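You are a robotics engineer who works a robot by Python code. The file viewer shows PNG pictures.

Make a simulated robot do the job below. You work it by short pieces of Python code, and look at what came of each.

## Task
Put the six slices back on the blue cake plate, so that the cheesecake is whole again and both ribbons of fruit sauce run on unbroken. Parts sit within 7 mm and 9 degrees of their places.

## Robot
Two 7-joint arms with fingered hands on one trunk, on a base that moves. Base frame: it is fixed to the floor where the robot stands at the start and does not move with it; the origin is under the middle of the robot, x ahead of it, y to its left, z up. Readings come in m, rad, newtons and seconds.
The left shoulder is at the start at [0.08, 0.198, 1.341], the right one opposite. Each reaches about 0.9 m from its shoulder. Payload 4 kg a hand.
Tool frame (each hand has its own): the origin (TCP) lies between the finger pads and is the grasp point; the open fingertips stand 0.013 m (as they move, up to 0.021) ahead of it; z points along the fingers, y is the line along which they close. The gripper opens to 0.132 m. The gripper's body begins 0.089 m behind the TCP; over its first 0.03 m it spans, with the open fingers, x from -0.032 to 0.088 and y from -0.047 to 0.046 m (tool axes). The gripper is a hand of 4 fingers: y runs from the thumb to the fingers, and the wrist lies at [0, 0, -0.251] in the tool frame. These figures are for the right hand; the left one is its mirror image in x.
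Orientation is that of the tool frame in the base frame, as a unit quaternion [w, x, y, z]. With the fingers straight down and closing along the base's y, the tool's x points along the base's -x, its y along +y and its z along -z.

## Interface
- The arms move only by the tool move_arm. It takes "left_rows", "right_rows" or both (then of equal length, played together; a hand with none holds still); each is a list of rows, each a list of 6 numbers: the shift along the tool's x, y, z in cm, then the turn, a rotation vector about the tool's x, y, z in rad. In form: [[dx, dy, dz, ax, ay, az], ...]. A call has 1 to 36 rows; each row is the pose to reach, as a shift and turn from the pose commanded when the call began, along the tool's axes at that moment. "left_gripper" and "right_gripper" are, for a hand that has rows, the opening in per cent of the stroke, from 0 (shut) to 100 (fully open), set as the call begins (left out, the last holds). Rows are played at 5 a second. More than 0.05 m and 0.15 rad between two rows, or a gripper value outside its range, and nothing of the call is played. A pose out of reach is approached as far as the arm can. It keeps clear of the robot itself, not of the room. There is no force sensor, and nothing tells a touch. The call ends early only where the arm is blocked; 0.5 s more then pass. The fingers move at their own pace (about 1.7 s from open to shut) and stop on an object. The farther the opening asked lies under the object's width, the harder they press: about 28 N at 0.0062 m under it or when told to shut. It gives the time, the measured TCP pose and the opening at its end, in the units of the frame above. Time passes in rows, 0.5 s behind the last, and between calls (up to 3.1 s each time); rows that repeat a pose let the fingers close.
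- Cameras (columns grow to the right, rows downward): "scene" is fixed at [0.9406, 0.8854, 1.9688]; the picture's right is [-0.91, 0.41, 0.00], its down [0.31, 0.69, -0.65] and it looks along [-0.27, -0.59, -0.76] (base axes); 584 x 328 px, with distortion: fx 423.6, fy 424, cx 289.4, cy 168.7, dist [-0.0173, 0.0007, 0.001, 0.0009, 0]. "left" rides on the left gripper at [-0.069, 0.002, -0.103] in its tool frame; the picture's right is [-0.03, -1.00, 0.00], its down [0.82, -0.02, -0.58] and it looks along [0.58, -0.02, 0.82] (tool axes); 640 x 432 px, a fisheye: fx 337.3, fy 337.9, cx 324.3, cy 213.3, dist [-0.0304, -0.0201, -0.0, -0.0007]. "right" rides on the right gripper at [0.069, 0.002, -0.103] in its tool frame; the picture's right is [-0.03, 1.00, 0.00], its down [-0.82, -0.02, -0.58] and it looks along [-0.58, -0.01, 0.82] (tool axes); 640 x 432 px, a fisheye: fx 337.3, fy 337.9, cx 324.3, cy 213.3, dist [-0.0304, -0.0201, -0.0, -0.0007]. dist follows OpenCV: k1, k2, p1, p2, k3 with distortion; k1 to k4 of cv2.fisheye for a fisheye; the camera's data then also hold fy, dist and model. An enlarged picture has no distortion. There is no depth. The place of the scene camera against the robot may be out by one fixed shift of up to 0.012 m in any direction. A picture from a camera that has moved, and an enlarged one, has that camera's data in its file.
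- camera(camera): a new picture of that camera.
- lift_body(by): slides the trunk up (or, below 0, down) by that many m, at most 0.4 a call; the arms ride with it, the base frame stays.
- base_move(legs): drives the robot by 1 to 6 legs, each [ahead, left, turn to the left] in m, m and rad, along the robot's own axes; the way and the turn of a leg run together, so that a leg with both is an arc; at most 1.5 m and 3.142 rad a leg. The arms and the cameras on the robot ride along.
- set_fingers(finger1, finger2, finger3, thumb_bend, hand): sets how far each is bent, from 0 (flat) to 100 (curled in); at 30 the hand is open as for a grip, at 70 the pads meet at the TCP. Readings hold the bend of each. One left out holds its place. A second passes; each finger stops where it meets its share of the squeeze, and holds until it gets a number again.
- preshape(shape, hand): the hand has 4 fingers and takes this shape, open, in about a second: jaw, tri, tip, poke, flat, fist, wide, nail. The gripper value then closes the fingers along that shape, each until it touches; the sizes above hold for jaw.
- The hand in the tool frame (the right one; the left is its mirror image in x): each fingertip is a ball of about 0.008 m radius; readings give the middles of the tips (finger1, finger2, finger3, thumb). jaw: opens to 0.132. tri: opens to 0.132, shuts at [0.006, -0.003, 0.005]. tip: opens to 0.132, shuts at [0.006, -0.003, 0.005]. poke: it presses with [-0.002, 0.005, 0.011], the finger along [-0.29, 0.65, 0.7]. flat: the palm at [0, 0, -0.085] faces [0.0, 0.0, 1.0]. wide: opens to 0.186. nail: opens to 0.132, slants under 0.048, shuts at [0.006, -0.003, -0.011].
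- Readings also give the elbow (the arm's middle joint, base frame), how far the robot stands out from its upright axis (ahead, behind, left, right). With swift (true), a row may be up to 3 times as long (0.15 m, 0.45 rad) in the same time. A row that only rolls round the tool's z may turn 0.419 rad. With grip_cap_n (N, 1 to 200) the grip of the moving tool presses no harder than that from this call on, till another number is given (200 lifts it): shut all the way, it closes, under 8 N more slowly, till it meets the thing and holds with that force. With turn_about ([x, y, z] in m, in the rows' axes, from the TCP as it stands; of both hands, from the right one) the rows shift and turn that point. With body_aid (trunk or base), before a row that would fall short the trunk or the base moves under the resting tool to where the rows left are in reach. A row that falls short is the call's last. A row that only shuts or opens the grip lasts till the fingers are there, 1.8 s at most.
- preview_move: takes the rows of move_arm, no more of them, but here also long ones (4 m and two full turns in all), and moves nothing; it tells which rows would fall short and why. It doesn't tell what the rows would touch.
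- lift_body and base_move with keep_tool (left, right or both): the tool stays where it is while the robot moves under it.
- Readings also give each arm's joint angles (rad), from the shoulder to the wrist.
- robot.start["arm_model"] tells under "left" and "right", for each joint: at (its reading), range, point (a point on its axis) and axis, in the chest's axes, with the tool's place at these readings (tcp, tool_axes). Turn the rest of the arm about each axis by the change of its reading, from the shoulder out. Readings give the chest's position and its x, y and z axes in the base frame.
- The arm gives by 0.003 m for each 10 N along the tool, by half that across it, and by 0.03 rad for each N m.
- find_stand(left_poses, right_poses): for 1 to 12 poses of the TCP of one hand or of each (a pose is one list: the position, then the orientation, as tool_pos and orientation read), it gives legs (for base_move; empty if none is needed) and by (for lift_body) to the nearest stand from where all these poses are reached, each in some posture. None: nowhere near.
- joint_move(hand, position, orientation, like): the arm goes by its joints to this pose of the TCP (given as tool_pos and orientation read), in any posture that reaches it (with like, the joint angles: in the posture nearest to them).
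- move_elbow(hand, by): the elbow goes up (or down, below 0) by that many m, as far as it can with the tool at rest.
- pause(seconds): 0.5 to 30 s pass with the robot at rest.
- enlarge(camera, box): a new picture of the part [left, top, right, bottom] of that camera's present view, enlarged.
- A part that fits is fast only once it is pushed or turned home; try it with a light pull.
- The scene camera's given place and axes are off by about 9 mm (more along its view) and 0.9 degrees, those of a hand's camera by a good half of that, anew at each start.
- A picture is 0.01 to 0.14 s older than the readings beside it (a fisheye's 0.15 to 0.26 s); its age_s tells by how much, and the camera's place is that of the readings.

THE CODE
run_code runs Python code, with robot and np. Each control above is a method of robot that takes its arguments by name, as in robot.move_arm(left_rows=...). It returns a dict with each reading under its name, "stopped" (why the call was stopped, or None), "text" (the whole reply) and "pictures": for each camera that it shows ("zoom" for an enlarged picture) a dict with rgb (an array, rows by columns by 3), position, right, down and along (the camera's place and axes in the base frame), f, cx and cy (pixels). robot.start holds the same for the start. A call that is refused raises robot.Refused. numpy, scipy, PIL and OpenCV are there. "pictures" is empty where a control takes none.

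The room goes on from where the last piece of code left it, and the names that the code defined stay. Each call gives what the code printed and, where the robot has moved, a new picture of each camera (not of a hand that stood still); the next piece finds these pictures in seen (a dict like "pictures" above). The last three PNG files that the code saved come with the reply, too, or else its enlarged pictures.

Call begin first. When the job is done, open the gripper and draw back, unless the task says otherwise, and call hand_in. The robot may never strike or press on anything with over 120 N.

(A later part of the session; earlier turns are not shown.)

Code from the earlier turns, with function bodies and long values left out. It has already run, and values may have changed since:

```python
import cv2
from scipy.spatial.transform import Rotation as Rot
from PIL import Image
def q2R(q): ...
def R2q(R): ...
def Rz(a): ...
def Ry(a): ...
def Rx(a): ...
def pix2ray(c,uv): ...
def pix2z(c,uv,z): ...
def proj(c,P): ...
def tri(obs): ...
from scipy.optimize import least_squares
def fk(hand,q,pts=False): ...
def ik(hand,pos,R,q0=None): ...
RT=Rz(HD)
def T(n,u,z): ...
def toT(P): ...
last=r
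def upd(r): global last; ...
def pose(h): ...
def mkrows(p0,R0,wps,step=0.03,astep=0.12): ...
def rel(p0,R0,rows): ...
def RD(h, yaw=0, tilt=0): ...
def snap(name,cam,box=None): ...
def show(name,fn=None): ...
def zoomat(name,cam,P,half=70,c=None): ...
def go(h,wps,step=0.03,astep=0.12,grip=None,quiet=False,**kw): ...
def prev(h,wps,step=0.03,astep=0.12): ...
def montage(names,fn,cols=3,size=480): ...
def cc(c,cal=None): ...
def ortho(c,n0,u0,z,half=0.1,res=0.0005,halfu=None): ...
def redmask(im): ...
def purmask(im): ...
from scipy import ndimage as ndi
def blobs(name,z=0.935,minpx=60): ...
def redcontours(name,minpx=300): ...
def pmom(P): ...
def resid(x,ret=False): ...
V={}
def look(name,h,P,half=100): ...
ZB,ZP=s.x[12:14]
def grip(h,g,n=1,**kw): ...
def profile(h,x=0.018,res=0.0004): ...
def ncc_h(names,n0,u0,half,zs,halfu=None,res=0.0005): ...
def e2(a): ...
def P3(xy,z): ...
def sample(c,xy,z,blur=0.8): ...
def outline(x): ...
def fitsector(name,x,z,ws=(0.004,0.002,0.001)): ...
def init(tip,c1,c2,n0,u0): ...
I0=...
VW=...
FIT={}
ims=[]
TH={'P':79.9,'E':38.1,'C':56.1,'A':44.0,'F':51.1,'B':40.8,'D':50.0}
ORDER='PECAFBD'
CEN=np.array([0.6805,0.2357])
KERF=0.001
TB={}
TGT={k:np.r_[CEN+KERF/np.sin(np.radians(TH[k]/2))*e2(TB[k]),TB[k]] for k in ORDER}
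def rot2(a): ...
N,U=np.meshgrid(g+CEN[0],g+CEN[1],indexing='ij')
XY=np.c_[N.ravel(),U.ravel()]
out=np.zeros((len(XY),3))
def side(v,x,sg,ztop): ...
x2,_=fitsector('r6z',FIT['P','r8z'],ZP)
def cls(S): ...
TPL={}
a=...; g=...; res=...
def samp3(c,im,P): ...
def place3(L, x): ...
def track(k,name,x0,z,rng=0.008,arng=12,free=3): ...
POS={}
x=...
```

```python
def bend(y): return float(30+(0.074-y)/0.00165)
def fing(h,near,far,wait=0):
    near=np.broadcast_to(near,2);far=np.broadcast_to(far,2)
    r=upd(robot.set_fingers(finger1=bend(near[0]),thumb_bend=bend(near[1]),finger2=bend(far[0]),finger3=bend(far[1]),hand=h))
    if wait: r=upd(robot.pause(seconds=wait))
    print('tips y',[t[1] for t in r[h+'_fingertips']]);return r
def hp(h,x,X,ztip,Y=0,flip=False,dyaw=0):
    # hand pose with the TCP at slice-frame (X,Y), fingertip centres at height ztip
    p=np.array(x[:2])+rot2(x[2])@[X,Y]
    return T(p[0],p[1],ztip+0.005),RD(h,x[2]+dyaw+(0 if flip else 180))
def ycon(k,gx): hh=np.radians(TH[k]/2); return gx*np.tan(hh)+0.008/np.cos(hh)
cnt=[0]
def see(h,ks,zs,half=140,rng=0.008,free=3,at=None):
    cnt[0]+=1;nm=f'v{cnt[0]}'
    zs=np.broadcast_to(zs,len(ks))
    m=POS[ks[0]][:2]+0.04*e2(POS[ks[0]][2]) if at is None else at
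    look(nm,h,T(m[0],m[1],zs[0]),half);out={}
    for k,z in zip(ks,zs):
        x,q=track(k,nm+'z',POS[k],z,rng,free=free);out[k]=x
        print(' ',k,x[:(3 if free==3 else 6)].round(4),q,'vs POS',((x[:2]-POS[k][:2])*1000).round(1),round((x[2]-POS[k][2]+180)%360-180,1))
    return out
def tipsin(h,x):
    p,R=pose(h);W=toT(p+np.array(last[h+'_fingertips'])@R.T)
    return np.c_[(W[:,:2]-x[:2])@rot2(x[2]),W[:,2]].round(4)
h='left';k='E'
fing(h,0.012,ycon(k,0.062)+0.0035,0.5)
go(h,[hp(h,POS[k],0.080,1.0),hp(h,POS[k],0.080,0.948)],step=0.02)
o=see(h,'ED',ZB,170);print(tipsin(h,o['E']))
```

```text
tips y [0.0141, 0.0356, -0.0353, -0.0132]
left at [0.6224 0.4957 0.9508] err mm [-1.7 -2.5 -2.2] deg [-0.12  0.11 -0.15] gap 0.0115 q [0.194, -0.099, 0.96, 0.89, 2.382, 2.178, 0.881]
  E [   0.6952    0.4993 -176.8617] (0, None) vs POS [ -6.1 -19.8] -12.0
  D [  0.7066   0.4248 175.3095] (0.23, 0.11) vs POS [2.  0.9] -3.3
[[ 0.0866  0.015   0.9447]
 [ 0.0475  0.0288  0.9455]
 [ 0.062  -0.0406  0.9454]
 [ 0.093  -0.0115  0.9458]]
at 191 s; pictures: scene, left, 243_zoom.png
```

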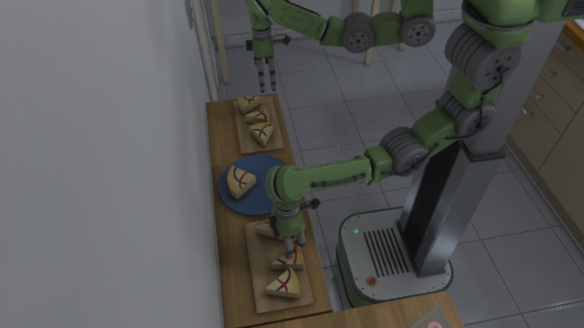

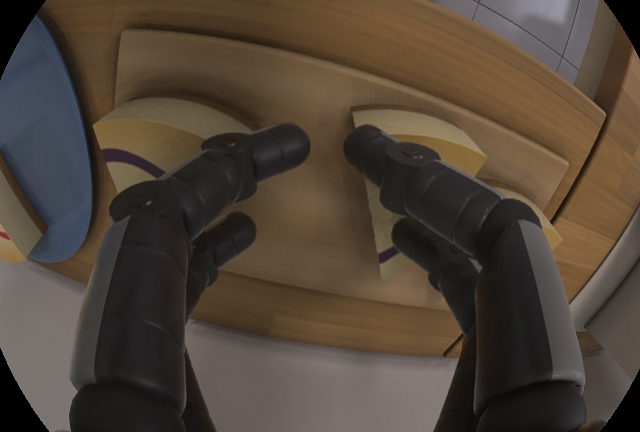

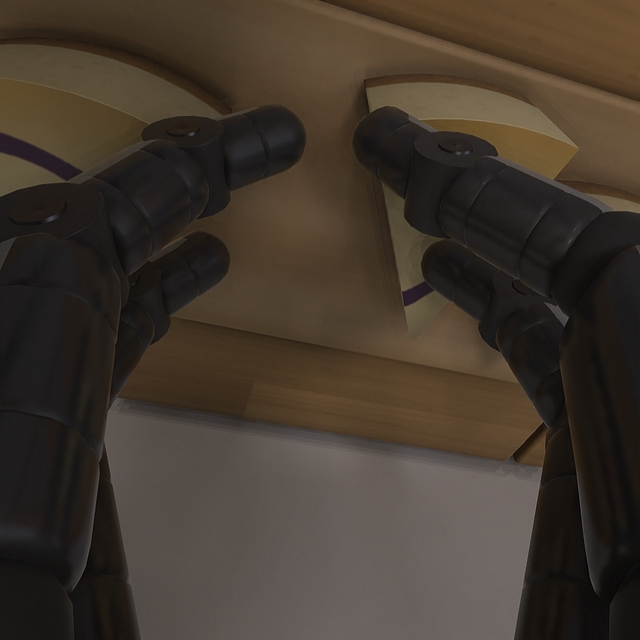

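```python
def overlay(name,poses,z,gain=1.7):
    c=cc(name);im=np.clip(c['rgb']*gain,0,255).astype(np.uint8).copy()
    for k,x in poses.items():
        for q in proj(c,P3(outline([*x[:3],TH[k],0.0873])[0],z)): 
            if np.isfinite(q).all() and abs(q).max()<3000: cv2.circle(im,(int(round(q[0])),int(round(q[1]))),1,(0,255,0),-1)
    return im
print(last['text'])
snap('tmp','left');snap('sz','scene',[210,205,350,320])
Image.fromarray(overlay('tmp',{k:POS[k] for k in'DEF'},ZB)).save('a.png')
Image.fromarray(overlay('sz',{k:POS[k] for k in'DEF'},ZB)).save('b.png')
```

```text
clock: 190.9
left_tool_pos: [0.7268, 0.3285, 0.9503]
left_orientation: [0.001, 1.0, 0.006, 0.0]
left_finger_gap: 0.0115
left_shape: fingers
left_bend: [66.0, 54.0, 54.0, 67.0]
left_fingertips: [[-0.0178, 0.0141, 0.0056], [0.0176, 0.0356, 0.0049], [0.0177, -0.0353, 0.0048], [-0.0186, -0.0132, 0.0045]]
left_joint angles: [0.194, -0.103, 0.962, 0.892, 2.382, 2.176, 0.881]
left_elbow: [0.4171, 0.3483, 1.184]
right_tool_pos: [0.5636, -0.2253, 1.072]
right_orientation: [0.001, 0.121, 0.993, 0.002]
right_finger_gap: 0.1304
right_shape: jaw
right_bend: [30.0, 30.0, 30.0, 31.0]
right_fingertips: [[0.018, 0.0737, 0.0044], [-0.0173, 0.0743, 0.0059], [-0.0182, -0.0741, 0.0047], [0.018, -0.0745, 0.0047]]
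right_joint angles: [0.236, -0.223, 1.393, 0.808, 2.08, 2.602, 0.258]
right_elbow: [0.3007, -0.0894, 1.2373]
trunk travel left (down, up): [-0.84, 0.0]
robot x, y, heading: [0.1592, 0.1816, -0.254]
stands out: [0.575, 0.275, 0.354, 0.379]
chest position: [0.1595, 0.1856, 1.4336]
chest axes: [[0.9676, -0.2523, -0.0023], [0.2523, 0.9677, 0.0], [0.0022, -0.0006, 1.0]]
at 191 s; pictures: a.png, b.png
```

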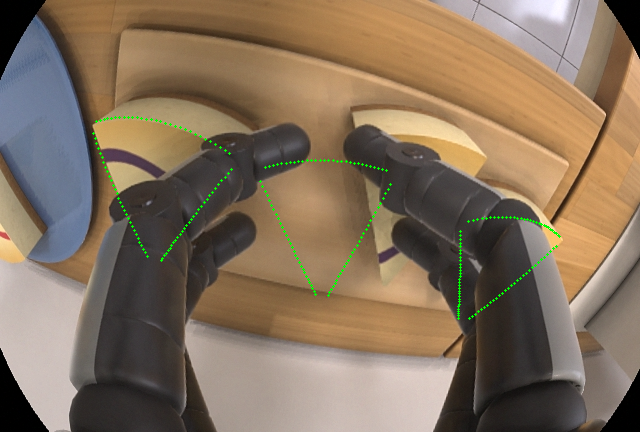

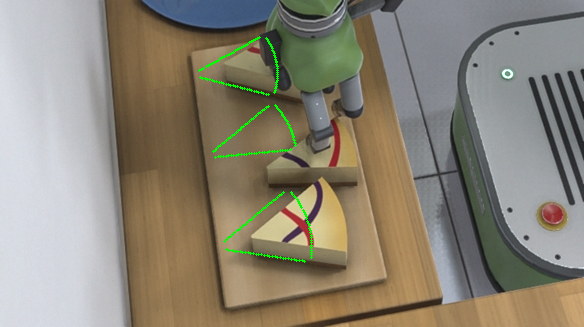

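```python
p,R=pose('left')
go('left',[(p+[0,0,0.07],R)],step=0.015)
fing('left',0.074,0.074,0.5)
POS['E']=POS['E']+[-0.025,0.025,0]
o=see('left','EDF',ZB,190,rng=0.02)
Image.fromarray(overlay(f'v{cnt[0]}z',o,ZB)).save('a.png')
print(track('E',f'v{cnt[0]}z',o['E'],ZB,0,free=6))
```

```text
left at [0.6239 0.4982 1.0209] err mm [0.7 0.4 0.6] deg [ 0.   -0.23  0.  ] gap 0.0115 q [0.195, -0.136, 1.169, 0.859, 2.22, 2.419, 0.719]
tips y [0.074, 0.0745, -0.0743, -0.0746]
  E [   0.6803    0.5468 -170.2912] (1.0, 0.05) vs POS [4.  2.7] -5.4
  D [  0.7054   0.4248 178.6491] (1.0, 0.05) vs POS [0.8 1. ] 0.0
  F [   0.7031    0.612  -173.495 ] (1.0, 0.05) vs POS [0.8 0.8] -0.1
(array([   0.67997539,    0.54660117, -169.89155877,    0.93109292,   -0.08969509,   -0.20430951]), (1.0, 0.02))
at 195 s; pictures: scene, left, a.png
```

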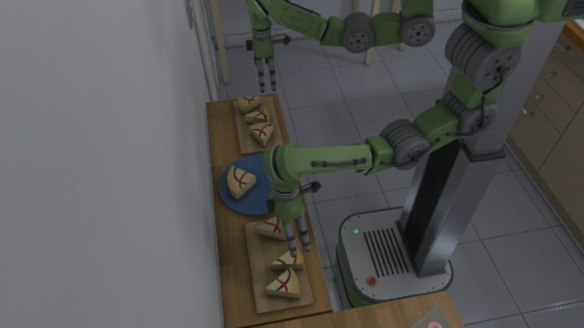

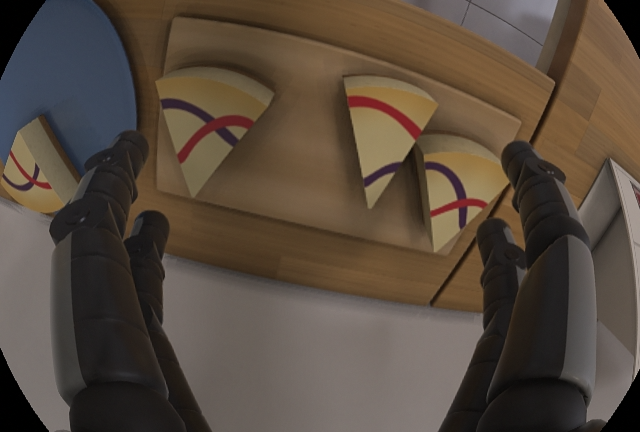

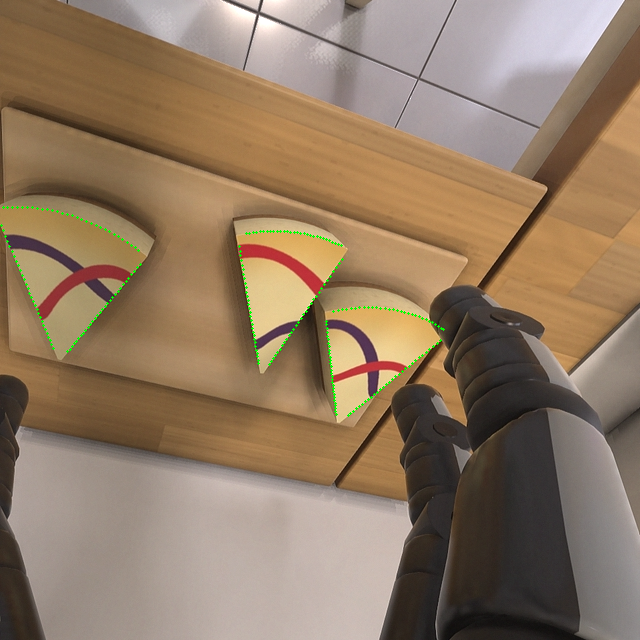

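```python
for k in 'EDF': POS[k]=o[k][:3].copy()
h='left';k='D'
def stage(k,d,dd): return np.r_[TGT[k][:2]+d*e2(TGT[k][2]+dd),TGT[k][2]]
def pv(h,wps):
    p0,R0=pose(h); r=robot.preview_move(**{h+'_rows':rel(p0,R0,wps)});print(r['text'])
SD=stage('D',0.042,-18)
pv(h,[(T(0.63,0.45,1.01),RD(h,-90)),hp(h,POS[k],0.078,1.0,flip=True),hp(h,POS[k],0.078,0.912,flip=True),hp(h,POS[k],0.078,0.98,flip=True),hp(h,SD,0.078,0.98,flip=True),hp(h,SD,0.078,0.91,flip=True)])
print(SD,toT(hp(h,SD,0.078,0.91,flip=True)[0]))
# wall distance: wall/floor junction and table back edge
c=cc(snap('tmp','right'));
print(toT(pix2z(c,[[190,96],[172,101]],0.0)), toT(pix2z(c,[[300,266],[400,266]],0.879)))
snap('tmp','right',[150,60,260,170]);show('tmp')
```

```text
left hand would fall short: row 2, 3, 4, 5, 6 (row 2: joint 6, 7 at its end (1 is at the shoulder); short by 0.004 m and 0.349 rad; the last pose is in reach with the trunk moved by -0.05 m; with body_aid the robot looks for a place from which the rows are in reach)
left fingertips at the last pose, as now bent (base frame): [[0.651, -0.057, 0.91], [0.658, -0.092, 0.91], [0.803, -0.064, 0.91], [0.796, -0.028, 0.909]]
[  0.68707717   0.19193503 295.6       ] [0.72077986 0.12159209 0.915     ]
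[[ 0.82145209 -0.58340193  0.        ]
 [ 0.83135842 -0.66376011  0.        ]] [[ 0.82384959 -0.11395865  0.879     ]
 [ 0.82868046  0.01348659  0.879     ]]
at 195 s; pictures: scene, tmp.png
```

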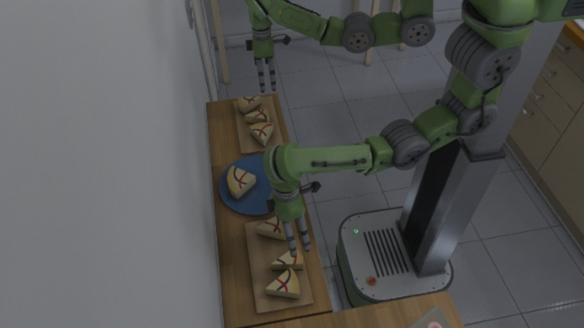

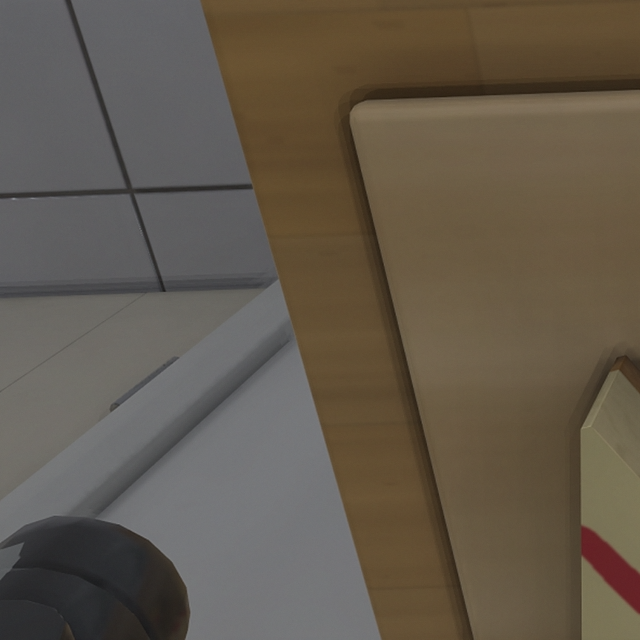

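```python
go('left',[(T(0.63,0.47,1.05),RD('left',0))])
r=upd(robot.lift_body(by=-0.03));r=upd(robot.base_move(legs=[[0.022,0,0]]));print(r['stopped'],r['robot x, y, heading']);r=upd(robot.pause(seconds=2))
print(toT(np.array(r['chest position'])))
go('left',[(T(0.635,0.45,1.01),RD('left',-90)),(T(0.645,0.425,1.0),RD('left',-180))])
o=see('left','DE',ZB,170)
pv(h,[hp(h,POS[k],0.078,0.912,flip=True),hp(h,POS[k],0.078,0.98,flip=True),hp(h,SD,0.078,0.98,flip=True),hp(h,SD,0.078,0.91,flip=True)])
o2=see('right','ABC',ZB,170)
```

```text
left at [0.6312 0.4701 1.0491] err mm [ 1.2  0.1 -0.9] deg [0.   0.   0.05] gap 0.1335 q [0.129, -0.133, 1.285, 0.773, 2.166, 2.487, 0.473]
None [0.179, 0.1811, -0.253]
[0.1295811  0.21754694 1.4045    ]
left at [0.6463 0.4252 0.9987] err mm [ 1.3  0.2 -1.3] deg [ 0.26  0.2  -0.29] gap 0.1335 q [0.026, -0.244, 1.552, 0.506, 2.307, 2.285, -2.428]
  D [  0.7041   0.425  178.5964] (0.94, 0.07) vs POS [-1.3  0.1] -0.1
  E [   0.6791    0.5469 -170.7212] (0.62, 0.08) vs POS [-1.2  0.2] -0.4
every row is in reach
left fingertips at the last pose, as now bent (base frame): [[0.653, -0.057, 0.912], [0.66, -0.092, 0.912], [0.805, -0.063, 0.913], [0.798, -0.028, 0.912]]
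  A [ 0.6157 -0.1395 13.3191] (1.0, 0.07) vs POS [-0.6  0.4] -0.0
  B [  0.6891  -0.0484 175.5078] (1.0, 0.04) vs POS [-0.9  0.1] -0.0
  C [   0.6407    0.0784 -102.4076] (0, None) vs POS [ 3.8 -9.3] -12.0
at 209 s; pictures: scene, right, left, 266_zoom.png, 270_zoom.png
```

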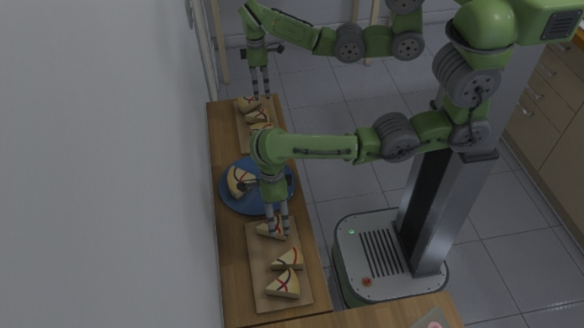

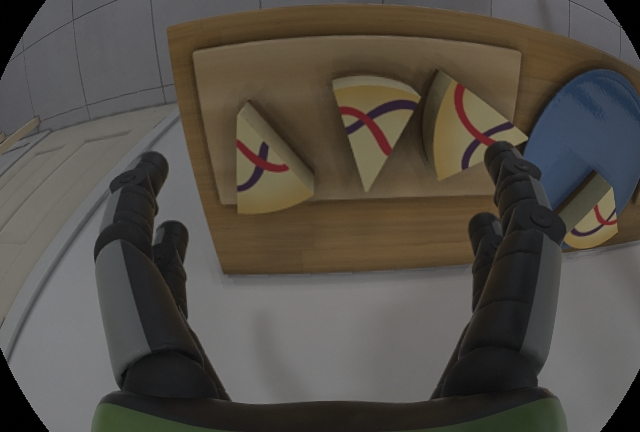

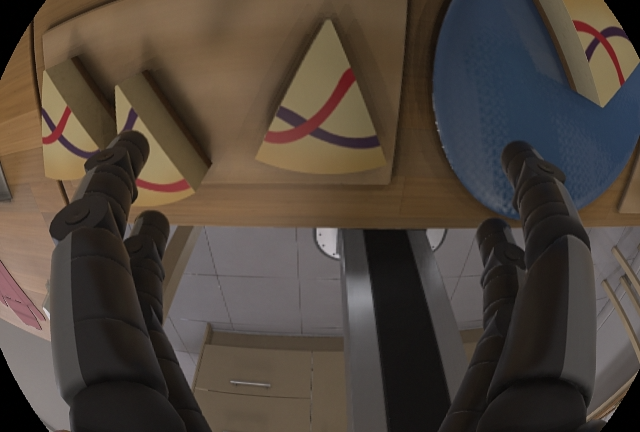

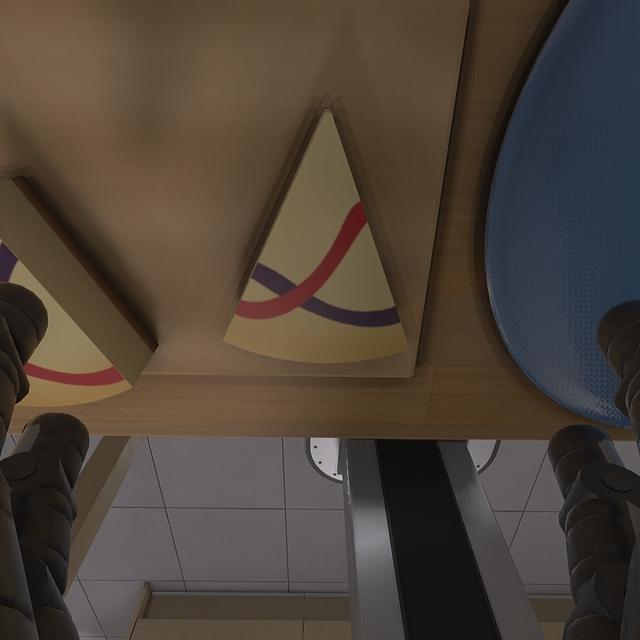

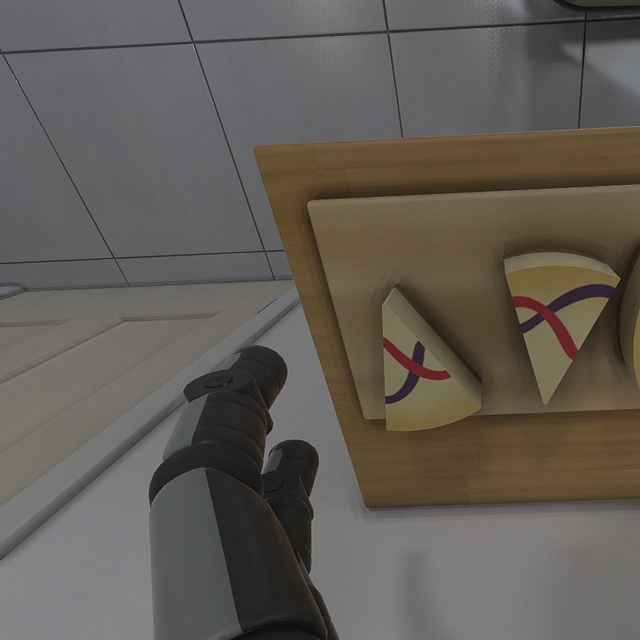

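```python
POS['D']=(POS['D']+o['D'][:3])/2
def gop(h,wp,tol=0.0008,**kw):
    r=go(h,[wp],**kw)
    for i in range(2):
        p,R=pose(h)
        if np.linalg.norm(p-wp[0])<tol*1.5: break
        r=go(h,[wp],quiet=(i>0))
    return r
h='left';k='D'
grip(h,100,grip_cap_n=8)
fing(h,ycon(k,0.062)+0.004,0.018,0.8)
gop(h,hp(h,POS[k],0.080,0.95,flip=True),step=0.015)
o=see(h,'D',ZB,150);print(tipsin(h,o['D']))
```

```text
tips y [0.062, 0.0428, -0.0432, -0.0661]
left at [0.624  0.4268 0.9579] err mm [-0.7 -0.1  2.9] deg [-0.32  0.16  0.28] gap 0.0941 q [0.038, -0.365, 1.497, 0.637, 2.368, 2.206, -2.403]
left at [0.625  0.4264 0.9539] err mm [ 0.3 -0.4 -1.1] deg [0.   0.   0.16] gap 0.0801 q [0.033, -0.36, 1.485, 0.637, 2.367, 2.194, -2.393]
  D [  0.7037   0.4239 178.6873] (1.0, 0.04) vs POS [-1.1 -1. ] 0.1
[[ 0.0597 -0.0488  0.9482]
 [ 0.0951 -0.0235  0.95  ]
 [ 0.0957  0.0161  0.9498]
 [ 0.0603  0.0393  0.9493]]
at 215 s; pictures: scene, left, 280_zoom.png
```

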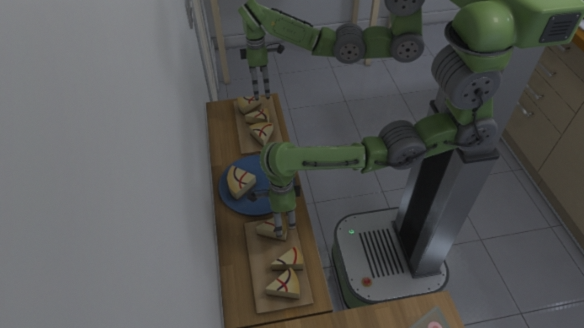

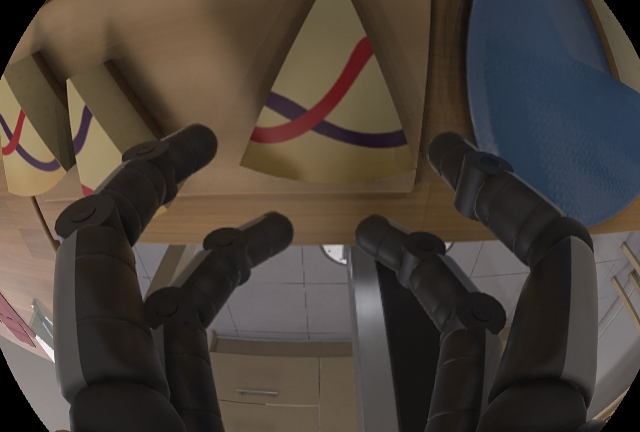

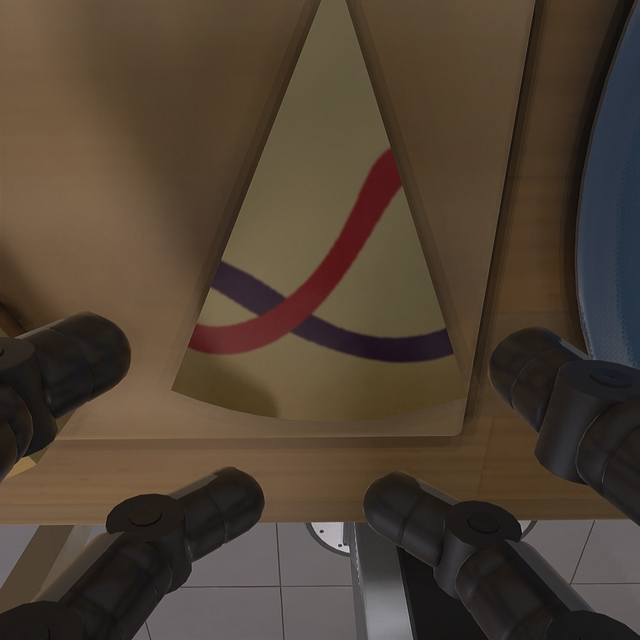

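```python
print(last['left_fingertips'],last['left_bend'])
for i in range(2):
    r=upd(robot.pause(seconds=1));print(r['left_fingertips'],r['left_bend'])
fing(h,ycon(k,0.062)+0.004,0.018,0.8);print(last['left_bend'],bend(ycon(k,0.062)+0.004),bend(0.018))
print(tipsin(h,o['D']))
```

```text
[[-0.0178, 0.0455, 0.0064], [0.0174, 0.02, 0.0045], [0.0178, -0.0196, 0.0045], [-0.0178, -0.0426, 0.0049]] [47.0, 63.0, 63.0, 49.0]
[[-0.0185, 0.0432, 0.0045], [0.0174, 0.02, 0.0045], [0.0178, -0.0196, 0.0045], [-0.0178, -0.0426, 0.0049]] [49.0, 63.0, 63.0, 49.0]
[[-0.0185, 0.0432, 0.0045], [0.0174, 0.02, 0.0045], [0.0178, -0.0196, 0.0045], [-0.0178, -0.0426, 0.0049]] [49.0, 63.0, 63.0, 49.0]
tips y [0.0432, 0.02, -0.0196, -0.0426]
[49.0, 63.0, 63.0, 49.0] 49.55266778344858 63.93939393939394
[[ 0.059  -0.0465  0.9501]
 [ 0.0951 -0.0235  0.95  ]
 [ 0.0957  0.0161  0.9498]
 [ 0.0603  0.0393  0.9493]]
at 218 s; pictures: scene
```

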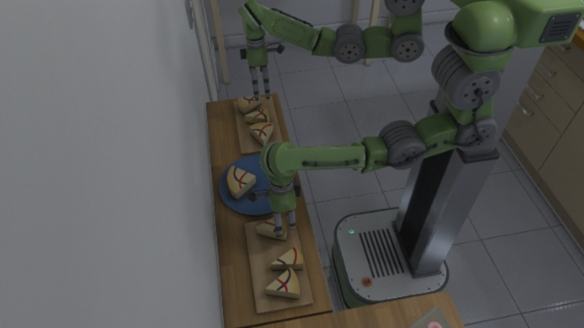

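```python
p,R=pose(h);print(toT(p),o['D'],toT(V[f'v{cnt[0]}']['tool'][0]), (toT(p)[:2]-o['D'][:2])@rot2(o['D'][2]))
print(toT(hp(h,POS[k],0.080,0.95,flip=True)[0]),POS['D'])
o=see(h,'D',ZB,150);print(tipsin(h,o['D']))
```

```text
[0.62600447 0.42911841 0.9544    ] [  0.70369922   0.4239388  178.68726819   0.93019297   0.           0.        ] [0.62600447 0.42911841 0.9544    ] [ 0.07779302 -0.00339829]
[0.62477236 0.4268232  0.955     ] [  0.70474925   0.42490039 178.62275673]
  D [  0.7037   0.424  178.6941] (1.0, 0.04) vs POS [-1.1 -0.9] 0.1
[[ 0.059  -0.0465  0.9501]
 [ 0.095  -0.0235  0.95  ]
 [ 0.0957  0.0161  0.9498]
 [ 0.0602  0.0393  0.9493]]
at 219 s; pictures: scene, 289_zoom.png
```

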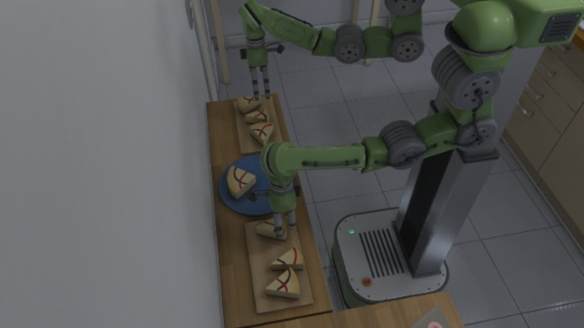

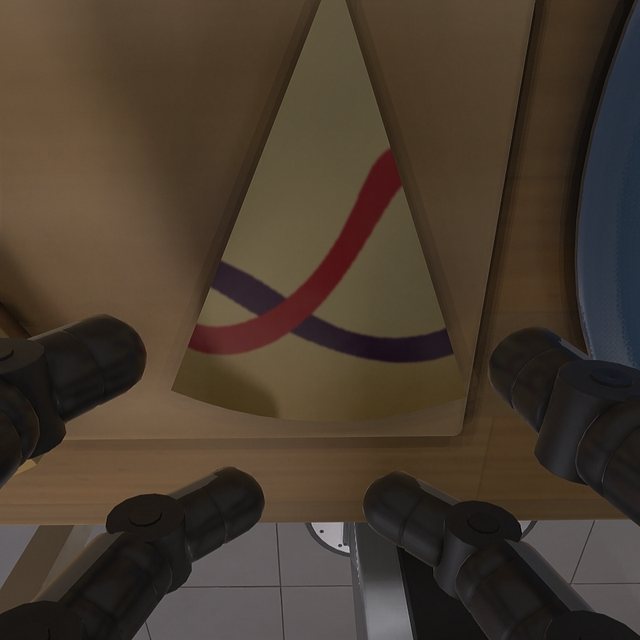

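```python
CMD={'left':pose('left'),'right':pose('right')}
def go(h,wps,step=0.03,astep=0.12,grip=None,quiet=False,gain=0.3,settle=1,tol=0.008,**kw):
    p0,R0=CMD[h]
    rows=mkrows(p0,R0,wps,step,astep); rows+=[rows[-1]]*settle
    while rows:
        ch=rows[:24];rows=rows[24:]
        a={h+'_rows':rel(p0,R0,ch)}
        if grip is not None: a[h+'_gripper']=grip
        r=upd(robot.move_arm(**a,**kw))
        p0,R0=ch[-1];CMD[h]=(p0,R0)
        p,R=pose(h)
        if r['stopped'] or 'out of reach' in r['text'] or np.linalg.norm(p-p0)>tol or Rot.from_matrix(R@R0.T).magnitude()>0.06:
            CMD[h]=(p,R)
            print('STOPPED/SHORT',r['stopped'],toT(p).round(4),toT(p0).round(4));print(r['text'][:900]);raise RuntimeError('short')
    rv=Rot.from_matrix(R@R0.T).as_rotvec()
    CMD[h]=(p0+gain*(p-p0),Rot.from_rotvec(rv*gain).as_matrix()@R0)
    if not quiet: print(h,'at',toT(p).round(4),'err mm',(toT(p-p0)*1000).round(1),'deg',np.degrees(rv).round(2),'j7',r[h+'_joint angles'][6])
    return r
POS['D']=o['D'][:3].copy()
for i in range(3):
    go(h,[hp(h,POS[k],0.080,0.945,flip=True)])
    upd(robot.pause(seconds=0.7));print(tipsin(h,POS[k]).mean(0))
```

```text
left at [0.6223 0.4246 0.9508] err mm [-1.4 -1.2  0.8] deg [-0.06 -0.45  0.2 ] j7 -2.379
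[0.081  0.0008 0.9461]
left at [0.6227 0.4253 0.9506] err mm [-1.  -0.5  0.6] deg [-0.05 -0.34  0.2 ] j7 -2.381
[0.080775 0.0004   0.9459  ]
left at [0.624  0.4255 0.9504] err mm [ 0.3 -0.3  0.4] deg [ 0.07 -0.36  0.2 ] j7 -2.379
[0.079775 0.0001   0.945775]
at 223 s; pictures: scene, left
```

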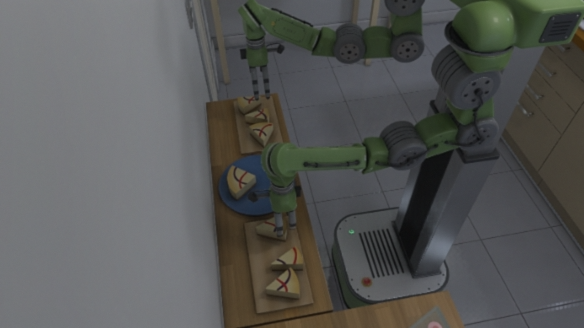

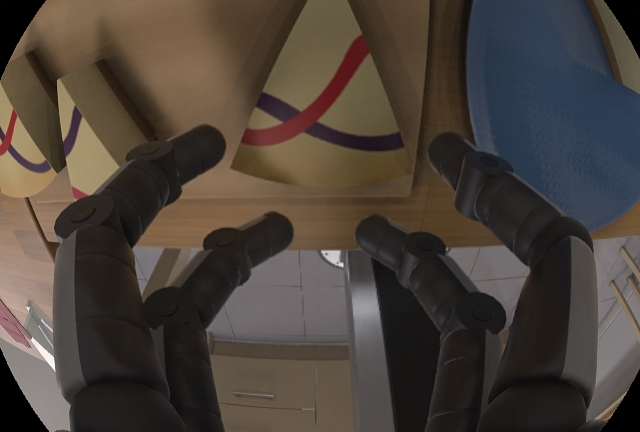

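```python
go(h,[hp(h,POS[k],0.080,0.913,flip=True)],step=0.008)
go(h,[hp(h,POS[k],0.075,0.913,flip=True)],step=0.003)
o=see(h,'D',ZB,150);print(tipsin(h,o['D']))
r=fing(h,0.030,0.018,1.5)
o=see(h,'D',ZB,150,free=6);print(tipsin(h,o['D']));print(last['text'][:520])
```

```text
left at [0.6227 0.4252 0.9171] err mm [-1.  -0.6 -0.9] deg [0.36 0.07 0.2 ] j7 -2.327
left at [0.6295 0.4254 0.9169] err mm [ 0.8 -0.3 -1.1] deg [-0.29  0.39 -0.49] j7 -2.34
  D [  0.704    0.4252 178.628 ] (0.9, 0.06) vs POS [0.4 1.2] -0.1
[[ 0.0558 -0.0415  0.9123]
 [ 0.0919 -0.0185  0.9125]
 [ 0.0925  0.0211  0.9128]
 [ 0.057   0.0443  0.9124]]
tips y [0.0376, 0.02, -0.0196, -0.0276]
  D [  0.6997   0.4289 179.107    0.9225  11.238    2.2457] (0.88, 0.12) vs POS [-4.   4.9] 0.4
[[ 0.0515 -0.0327  0.9128]
 [ 0.0874 -0.0155  0.9124]
 [ 0.0884  0.024   0.9126]
 [ 0.0527  0.0316  0.9114]]
clock: 229.0
left_tool_pos: [0.7149, 0.2567, 0.9169]
left_orientation: [-0.003, 0.139, 0.99, -0.003]
left_finger_gap: 0.0491
left_shape: fingers
left_bend: [53.0, 63.0, 63.0, 57.0]
left_fingertips: [[-0.0183, 0.0376, 0.0038], [0.0174, 0.02, 0.0045], [0.0178, -0.0196, 0.0045], [-0.018, -0.0267, 0.0056]]
left_joint angles: [0.033, -0.316, 1.367, 0.641, 2.435, 2.093, -2.34]
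left_elbow: [0.4118, 0.3288, 1.1696]
right_tool_pos: [0.5843, -0.232, 1.0418]
right_orientation: [-0.001, 0.125, 0.992, 0.003]
right_finger_gap: 0
at 229 s; pictures: scene, left, 302_zoom.png, 307_zoom.png
```

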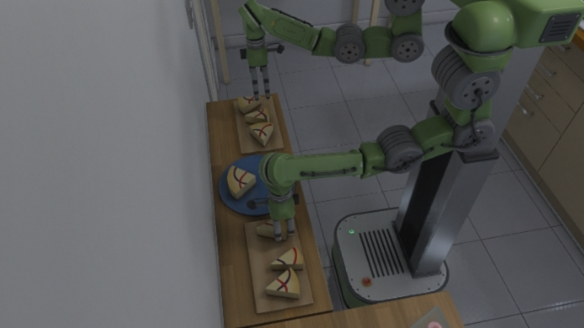

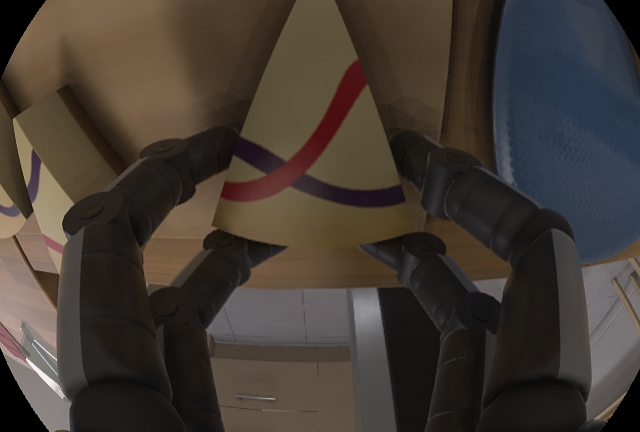

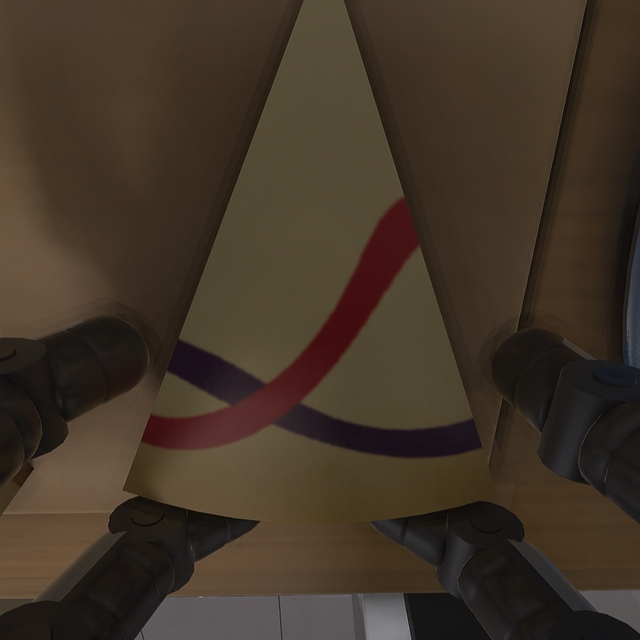

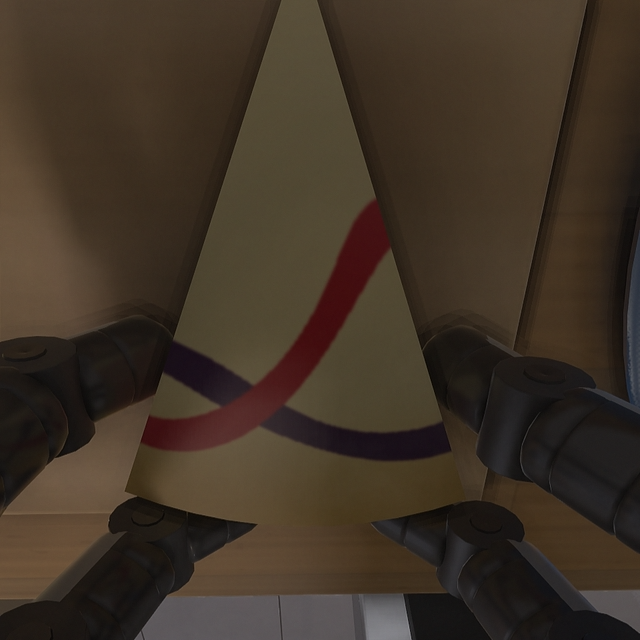

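```python
nm=f'v{cnt[0]}z'
x,q=track('D',nm,POS['D'],ZB);print(x.round(4),q);x,q=track('D',nm,x,ZB,0);print(x.round(4),q)
print(track('D',nm,x,ZB,0,free=6));print(tipsin(h,x))
POS['D']=x[:3].copy()
p,R=CMD[h]
go(h,[(p+[0,0,0.012],R)],step=0.004)
def see6(h,k,z,half=150,rng=0.008):
    o=see(h,k,z,half,rng);nm=f'v{cnt[0]}z'
    x,q=track(k,nm,o[k],z,0);x,q=track(k,nm,x,z,0,free=4);x,q=track(k,nm,x,x[3],0,free=6);print('  6dof',x.round(4),q);return x
x=see6(h,'D',ZB+0.012);print(tipsin(h,x))
```

```text
[  0.7036   0.4283 178.4222   0.9302   0.       0.    ] (0.87, 0.51)
[  0.7036   0.4283 178.3652   0.9302   0.       0.    ] (0.85, 0.51)
(array([  0.6996714 ,   0.42889452, 179.10722587,   0.92247292,  11.23088504,   2.24800614]), (0.88, 0.12))
[[ 0.0558 -0.0325  0.9128]
 [ 0.0915 -0.0149  0.9124]
 [ 0.092   0.0247  0.9126]
 [ 0.0562  0.0318  0.9114]]
left at [0.6272 0.4256 0.9288] err mm [-1.7  0.  -0.9] deg [-0.32  0.29 -0.23] j7 -2.363
  D [  0.707    0.4287 179.1602] (0.88, 0.54) vs POS [3.4 0.4] 0.8
  6dof [  0.7049   0.4283 179.3772   0.936   25.4919  11.9979] (0.99, 0.26)
[[ 0.0591 -0.0319  0.9231]
 [ 0.0948 -0.0169  0.9241]
 [ 0.096   0.0227  0.9245]
 [ 0.0603  0.0305  0.9232]]
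at 231 s; pictures: scene, left, 312_zoom.png
```

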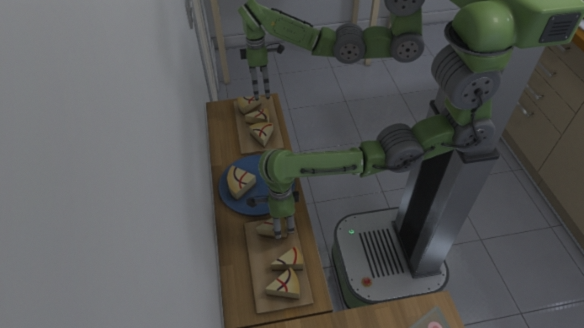

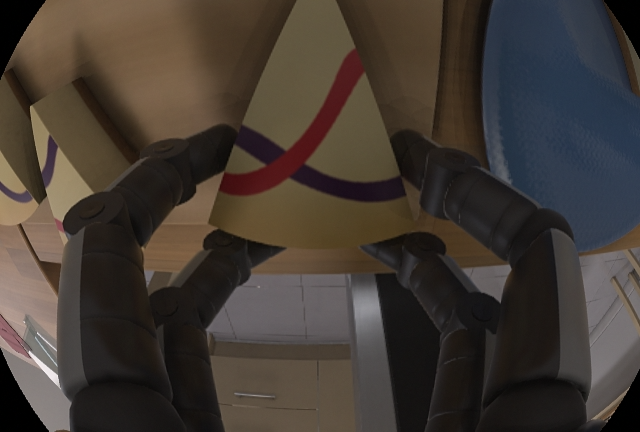

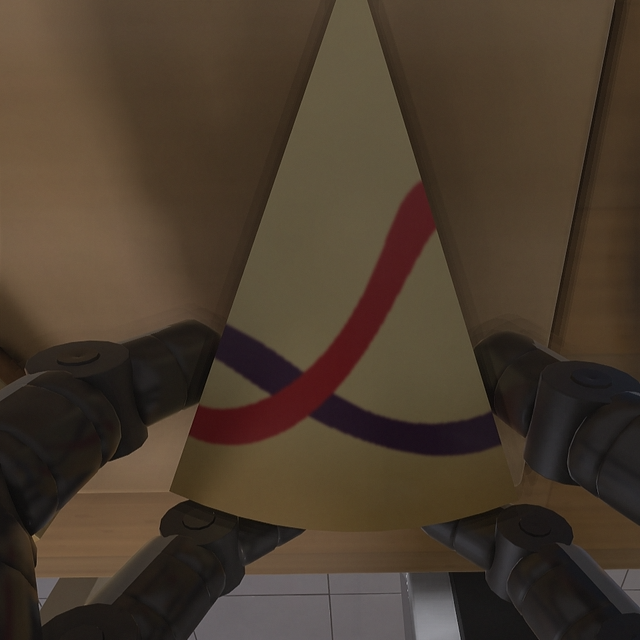

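```python
print(last['left_fingertips'],last['left_finger_gap'])
p,R=CMD[h]
go(h,[(p-[0,0,0.0115],R)],step=0.004)
r=fing(h,0.043,0.018,1.5)
POS['D']=np.array([0.7036,0.428,178.4])
x=see6(h,'D',ZB);print(tipsin(h,x))
print(fitsector(f'v{cnt[0]}z',[*x[:3],50,0.0873],ZB))
```

```text
[[-0.0181, 0.0357, 0.0052], [0.0174, 0.02, 0.0045], [0.0178, -0.0196, 0.0045], [-0.018, -0.0267, 0.0056]] 0.0484
left at [0.6272 0.4257 0.9197] err mm [-1.2  0.1  1.8] deg [-0.11  0.19 -0.16] j7 -2.342
tips y [0.0429, 0.0203, -0.0204, -0.0439]
  D [  0.7028   0.4245 180.2243] (0.8, 0.04) vs POS [-0.8 -3.5] 1.8
  6dof [  0.7027   0.4244 180.1461   0.9301   0.295   -0.1898] (0.8, 0.04)
[[ 0.0555 -0.0441  0.9125]
 [ 0.0921 -0.0228  0.9132]
 [ 0.0931  0.0179  0.9126]
 [ 0.0572  0.0427  0.9124]]
(array([  0.70262341,   0.42447179, 180.2235585 ,  50.01884987,   0.0871614 ]), np.float64(0.00937168205773979))
at 236 s; pictures: scene, left, 319_zoom.png
```

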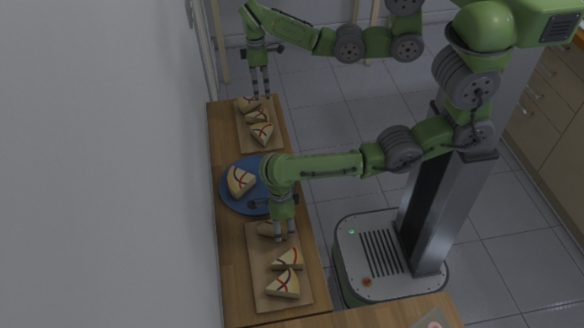

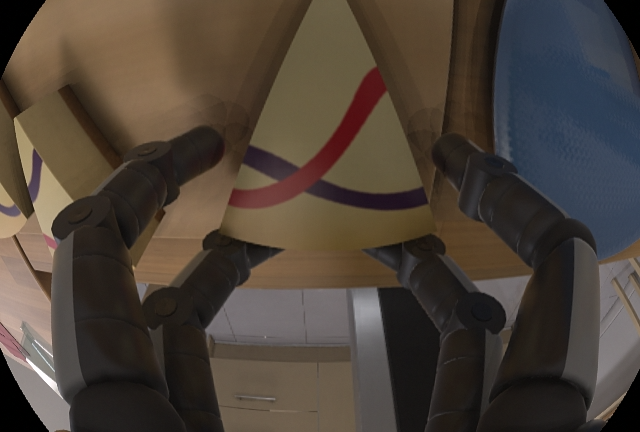

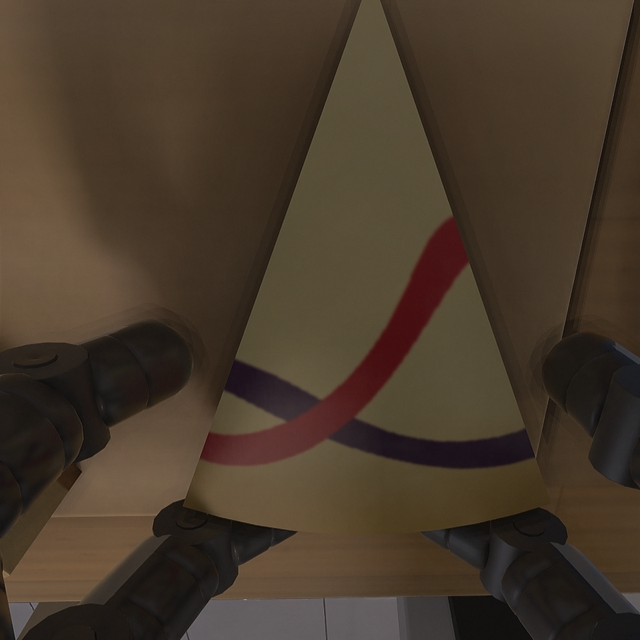

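```python
def track2(k,name,x0,free=(0,1,2),w=0.002,its=4):
    # x: n,u,yaw,z,pitch,roll,lateral scale
    c=cc(name);t=TPL[k];im=cv2.GaussianBlur(c['rgb'].astype(np.float32),(0,0),0.7)
    x=np.array(list(x0)+[0,0,0,0,0,0,1.][len(x0):],float);free=list(free)
    ts=np.linspace(-w,w,33)
    for it in range(its):
        Q=t['pts'][:,None]+t['nrm'][:,None]*ts[None,:,None]
        S,ok=samp3(c,im,place3(Q.reshape(-1,2)*[1,x[6]],x));S=S.reshape(len(Q),len(ts),3);ok=ok.reshape(len(Q),-1).all(1)
        r,p,_=cls(S[:,:3].mean(1));_,_,y=cls(S[:,-3:].mean(1));g=S[...,1];lo,hi=g[:,:3].mean(1),g[:,-3:].mean(1)
        ok&=np.where(t['col']==0,r,p)&y&(hi>1.6*lo)
        if ok.sum()<10: return x,(int(ok.sum()),None)
        fr=np.clip((hi[:,None]-g)/np.maximum(hi-lo,1)[:,None],0,1).mean(1)
        W=place3((t['pts']+t['nrm']*((fr-0.5)*w*2*33/32)[:,None])*[1,x[6]],x)[ok]; d=W-c['position']
        def f(y_):
            xx=x.copy();xx[free]=y_; O=place3(np.array([[0,0],[1.,0],[0,1.]]),xx); ex,ey=O[1]-O[0],O[2]-O[0];nz=np.cross(ex,ey)
            H=c['position']+d*(((O[0]-c['position'])@nz)/(d@nz))[:,None]-O[0]
            return 1000*np.sum((np.c_[H@ex,H@ey/xx[6]]-t['pts'][ok])*t['nrm'][ok],1)
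        s=least_squares(f,x[free],loss='soft_l1',f_scale=0.2,x_scale=np.array([.001,.001,1,.001,1,1,.01])[free]);x[free]=s.x
    return x,(round(float(ok.mean()),2),round(float(np.sqrt(np.mean(s.fun**2))),2))
def seeh(h,k,z,half=150,rng=0.008):
    o=see(h,k,z,half,rng);nm=f'v{cnt[0]}z'
    x,q=track2(k,nm,o[k],(0,1,2,6));x,q=track2(k,nm,x,(0,1,2,3,6));x7,q7=track2(k,nm,x,range(7))
    print('  held',x.round(4),q,'\n  full',x7.round(4),q7);return x
print(track2('D','v8z',[0.7036,0.428,178.4,ZB],(0,1,2,6)) if 'v8z' in V else '',cnt)
POS['D']=x[:3].copy()
go(h,[hp(h,POS[k],0.075,0.913,flip=True)],grip_cap_n=4)
r=fing(h,0.029,0.019,2.5)
x=seeh(h,'D',ZB);print(tipsin(h,x),last['left_fingertips'])
POS['D']=x[:3].copy()
p,R=CMD[h]
go(h,[(p+[0,0,0.012],R)],step=0.004)
x=seeh(h,'D',ZB+0.012);print(tipsin(h,x),last['left_fingertips'])
```

```text
(array([  0.70351938,   0.42772   , 178.06693689,   0.93019297,   0.        ,   0.        ,   0.90435914]), (0.87, 0.11)) [10]
left at [0.6284 0.4226 0.9158] err mm [ 0.7 -1.6 -2.2] deg [-0.03 -0.23 -0.1 ] j7 -2.3
tips y [0.0376, 0.0188, -0.0204, -0.0298]
  D [  0.7022   0.4266 180.0793] (0.87, 0.24) vs POS [-0.4  2.2] -0.1
  held [  0.703    0.4264 180.1072   0.9315   0.       0.       0.9528] (0.86, 0.05) 
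  full [  0.7025   0.4267 180.4366   0.9306   0.7598   0.5864   0.9638] (0.86, 0.04)
[[ 0.0571 -0.0336  0.9102]
 [ 0.0921 -0.0151  0.9114]
 [ 0.0922  0.0241  0.911 ]
 [ 0.0551  0.0327  0.9102]] [[-0.0172, 0.0373, 0.0061], [0.0178, 0.0188, 0.0047], [0.0178, -0.0204, 0.0051], [-0.0193, -0.029, 0.0061]]
left at [0.6281 0.4228 0.9304] err mm [ 0.2 -0.9  1.1] deg [-0.01 -0.05 -0.07] j7 -2.321
  D [  0.7071   0.4249 179.2383] (0.79, 0.54) vs POS [ 4.1 -1.5] -0.9
  held [  0.7027   0.4242 178.1199   0.9344   0.       0.       0.9267] (0.9, 0.2) 
  full [  0.7012   0.4259 179.8956   0.9313   1.6711   3.8685   0.9651] (0.9, 0.05)
[[ 0.0588 -0.0341  0.9245]
 [ 0.0935 -0.0155  0.9244]
 [ 0.0919  0.0247  0.9255]
 [ 0.0544  0.0324  0.9254]] [[-0.0172, 0.0373, 0.0061], [0.0181, 0.0198, 0.0062], [0.0178, -0.0204, 0.0051], [-0.0194, -0.0294, 0.0052]]
at 243 s; pictures: scene, left, 326_zoom.png, 330_zoom.png
```

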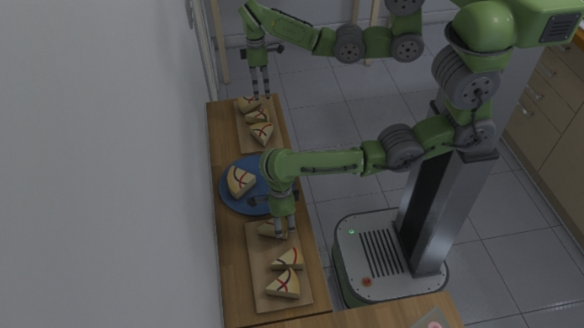

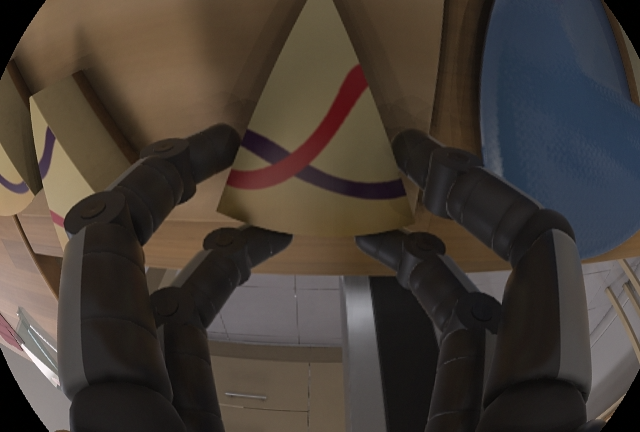

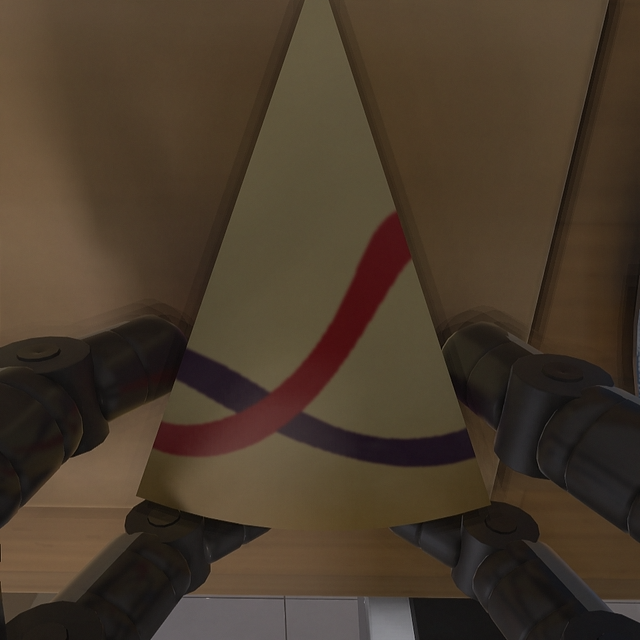

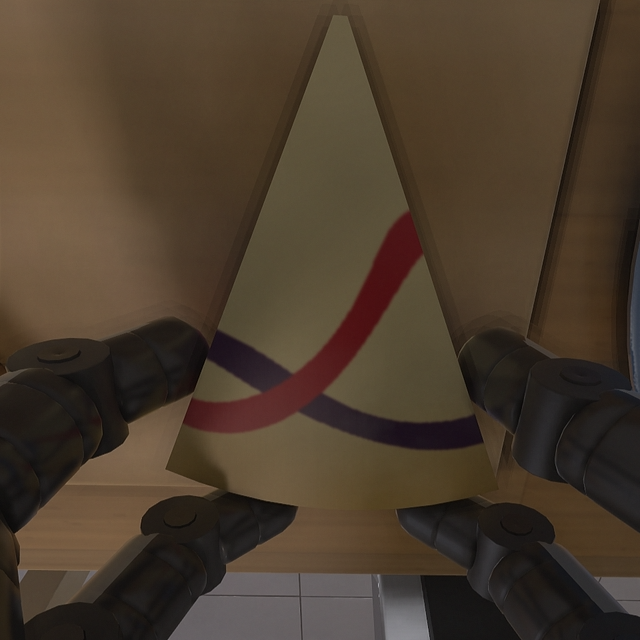

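```python
r=fing(h,0.043,0.020,1.0)
for nm,x0 in(('v8z',[0.7036,0.428,178.4,ZB]),('v9z',[0.704,0.428,179,ZB+0.011])):
    x,q=track2('D',nm,x0,(0,1,2,6));x,q=track2('D',nm,x,(0,1,2,3,6));x7,q7=track2('D',nm,x,range(7))
    print(nm,toT(V[nm]['tool'][0]),x.round(4),q,x7.round(4),q7)
x=seeh(h,'D',ZB);print(tipsin(h,x))
```

```text
tips y [0.0428, 0.0225, -0.0211, -0.0413]
v8z [0.6293447  0.42532593 0.9169    ] [  0.7045   0.4276 178.174    0.9318   0.       0.       0.9004] (0.87, 0.05) [  0.7038   0.428  178.4956   0.9306   1.0502   0.6108   0.9138] (0.87, 0.03)
v9z [0.62708747 0.42567935 0.9287    ] [  0.711    0.4262 177.7854   0.9489   0.       0.       0.8301] (0.99, 0.14) [  0.7072   0.4269 178.1878   0.941   11.2942   0.6781   0.9009] (1.0, 0.04)
  D [  0.7017   0.4245 179.3808] (0.77, 0.06) vs POS [-1.3 -1.9] -0.7
  held [  0.7012   0.4245 179.3082   0.9294   0.       0.       1.0013] (0.77, 0.05) 
  full [  0.7008   0.4245 179.3196   0.9284   1.1442  -0.0135   1.0108] (0.77, 0.05)
[[ 0.0561 -0.0405  0.9246]
 [ 0.0912 -0.0197  0.9243]
 [ 0.0915  0.0239  0.9263]
 [ 0.0541  0.0436  0.9255]]
at 246 s; pictures: scene, left, 336_zoom.png
```

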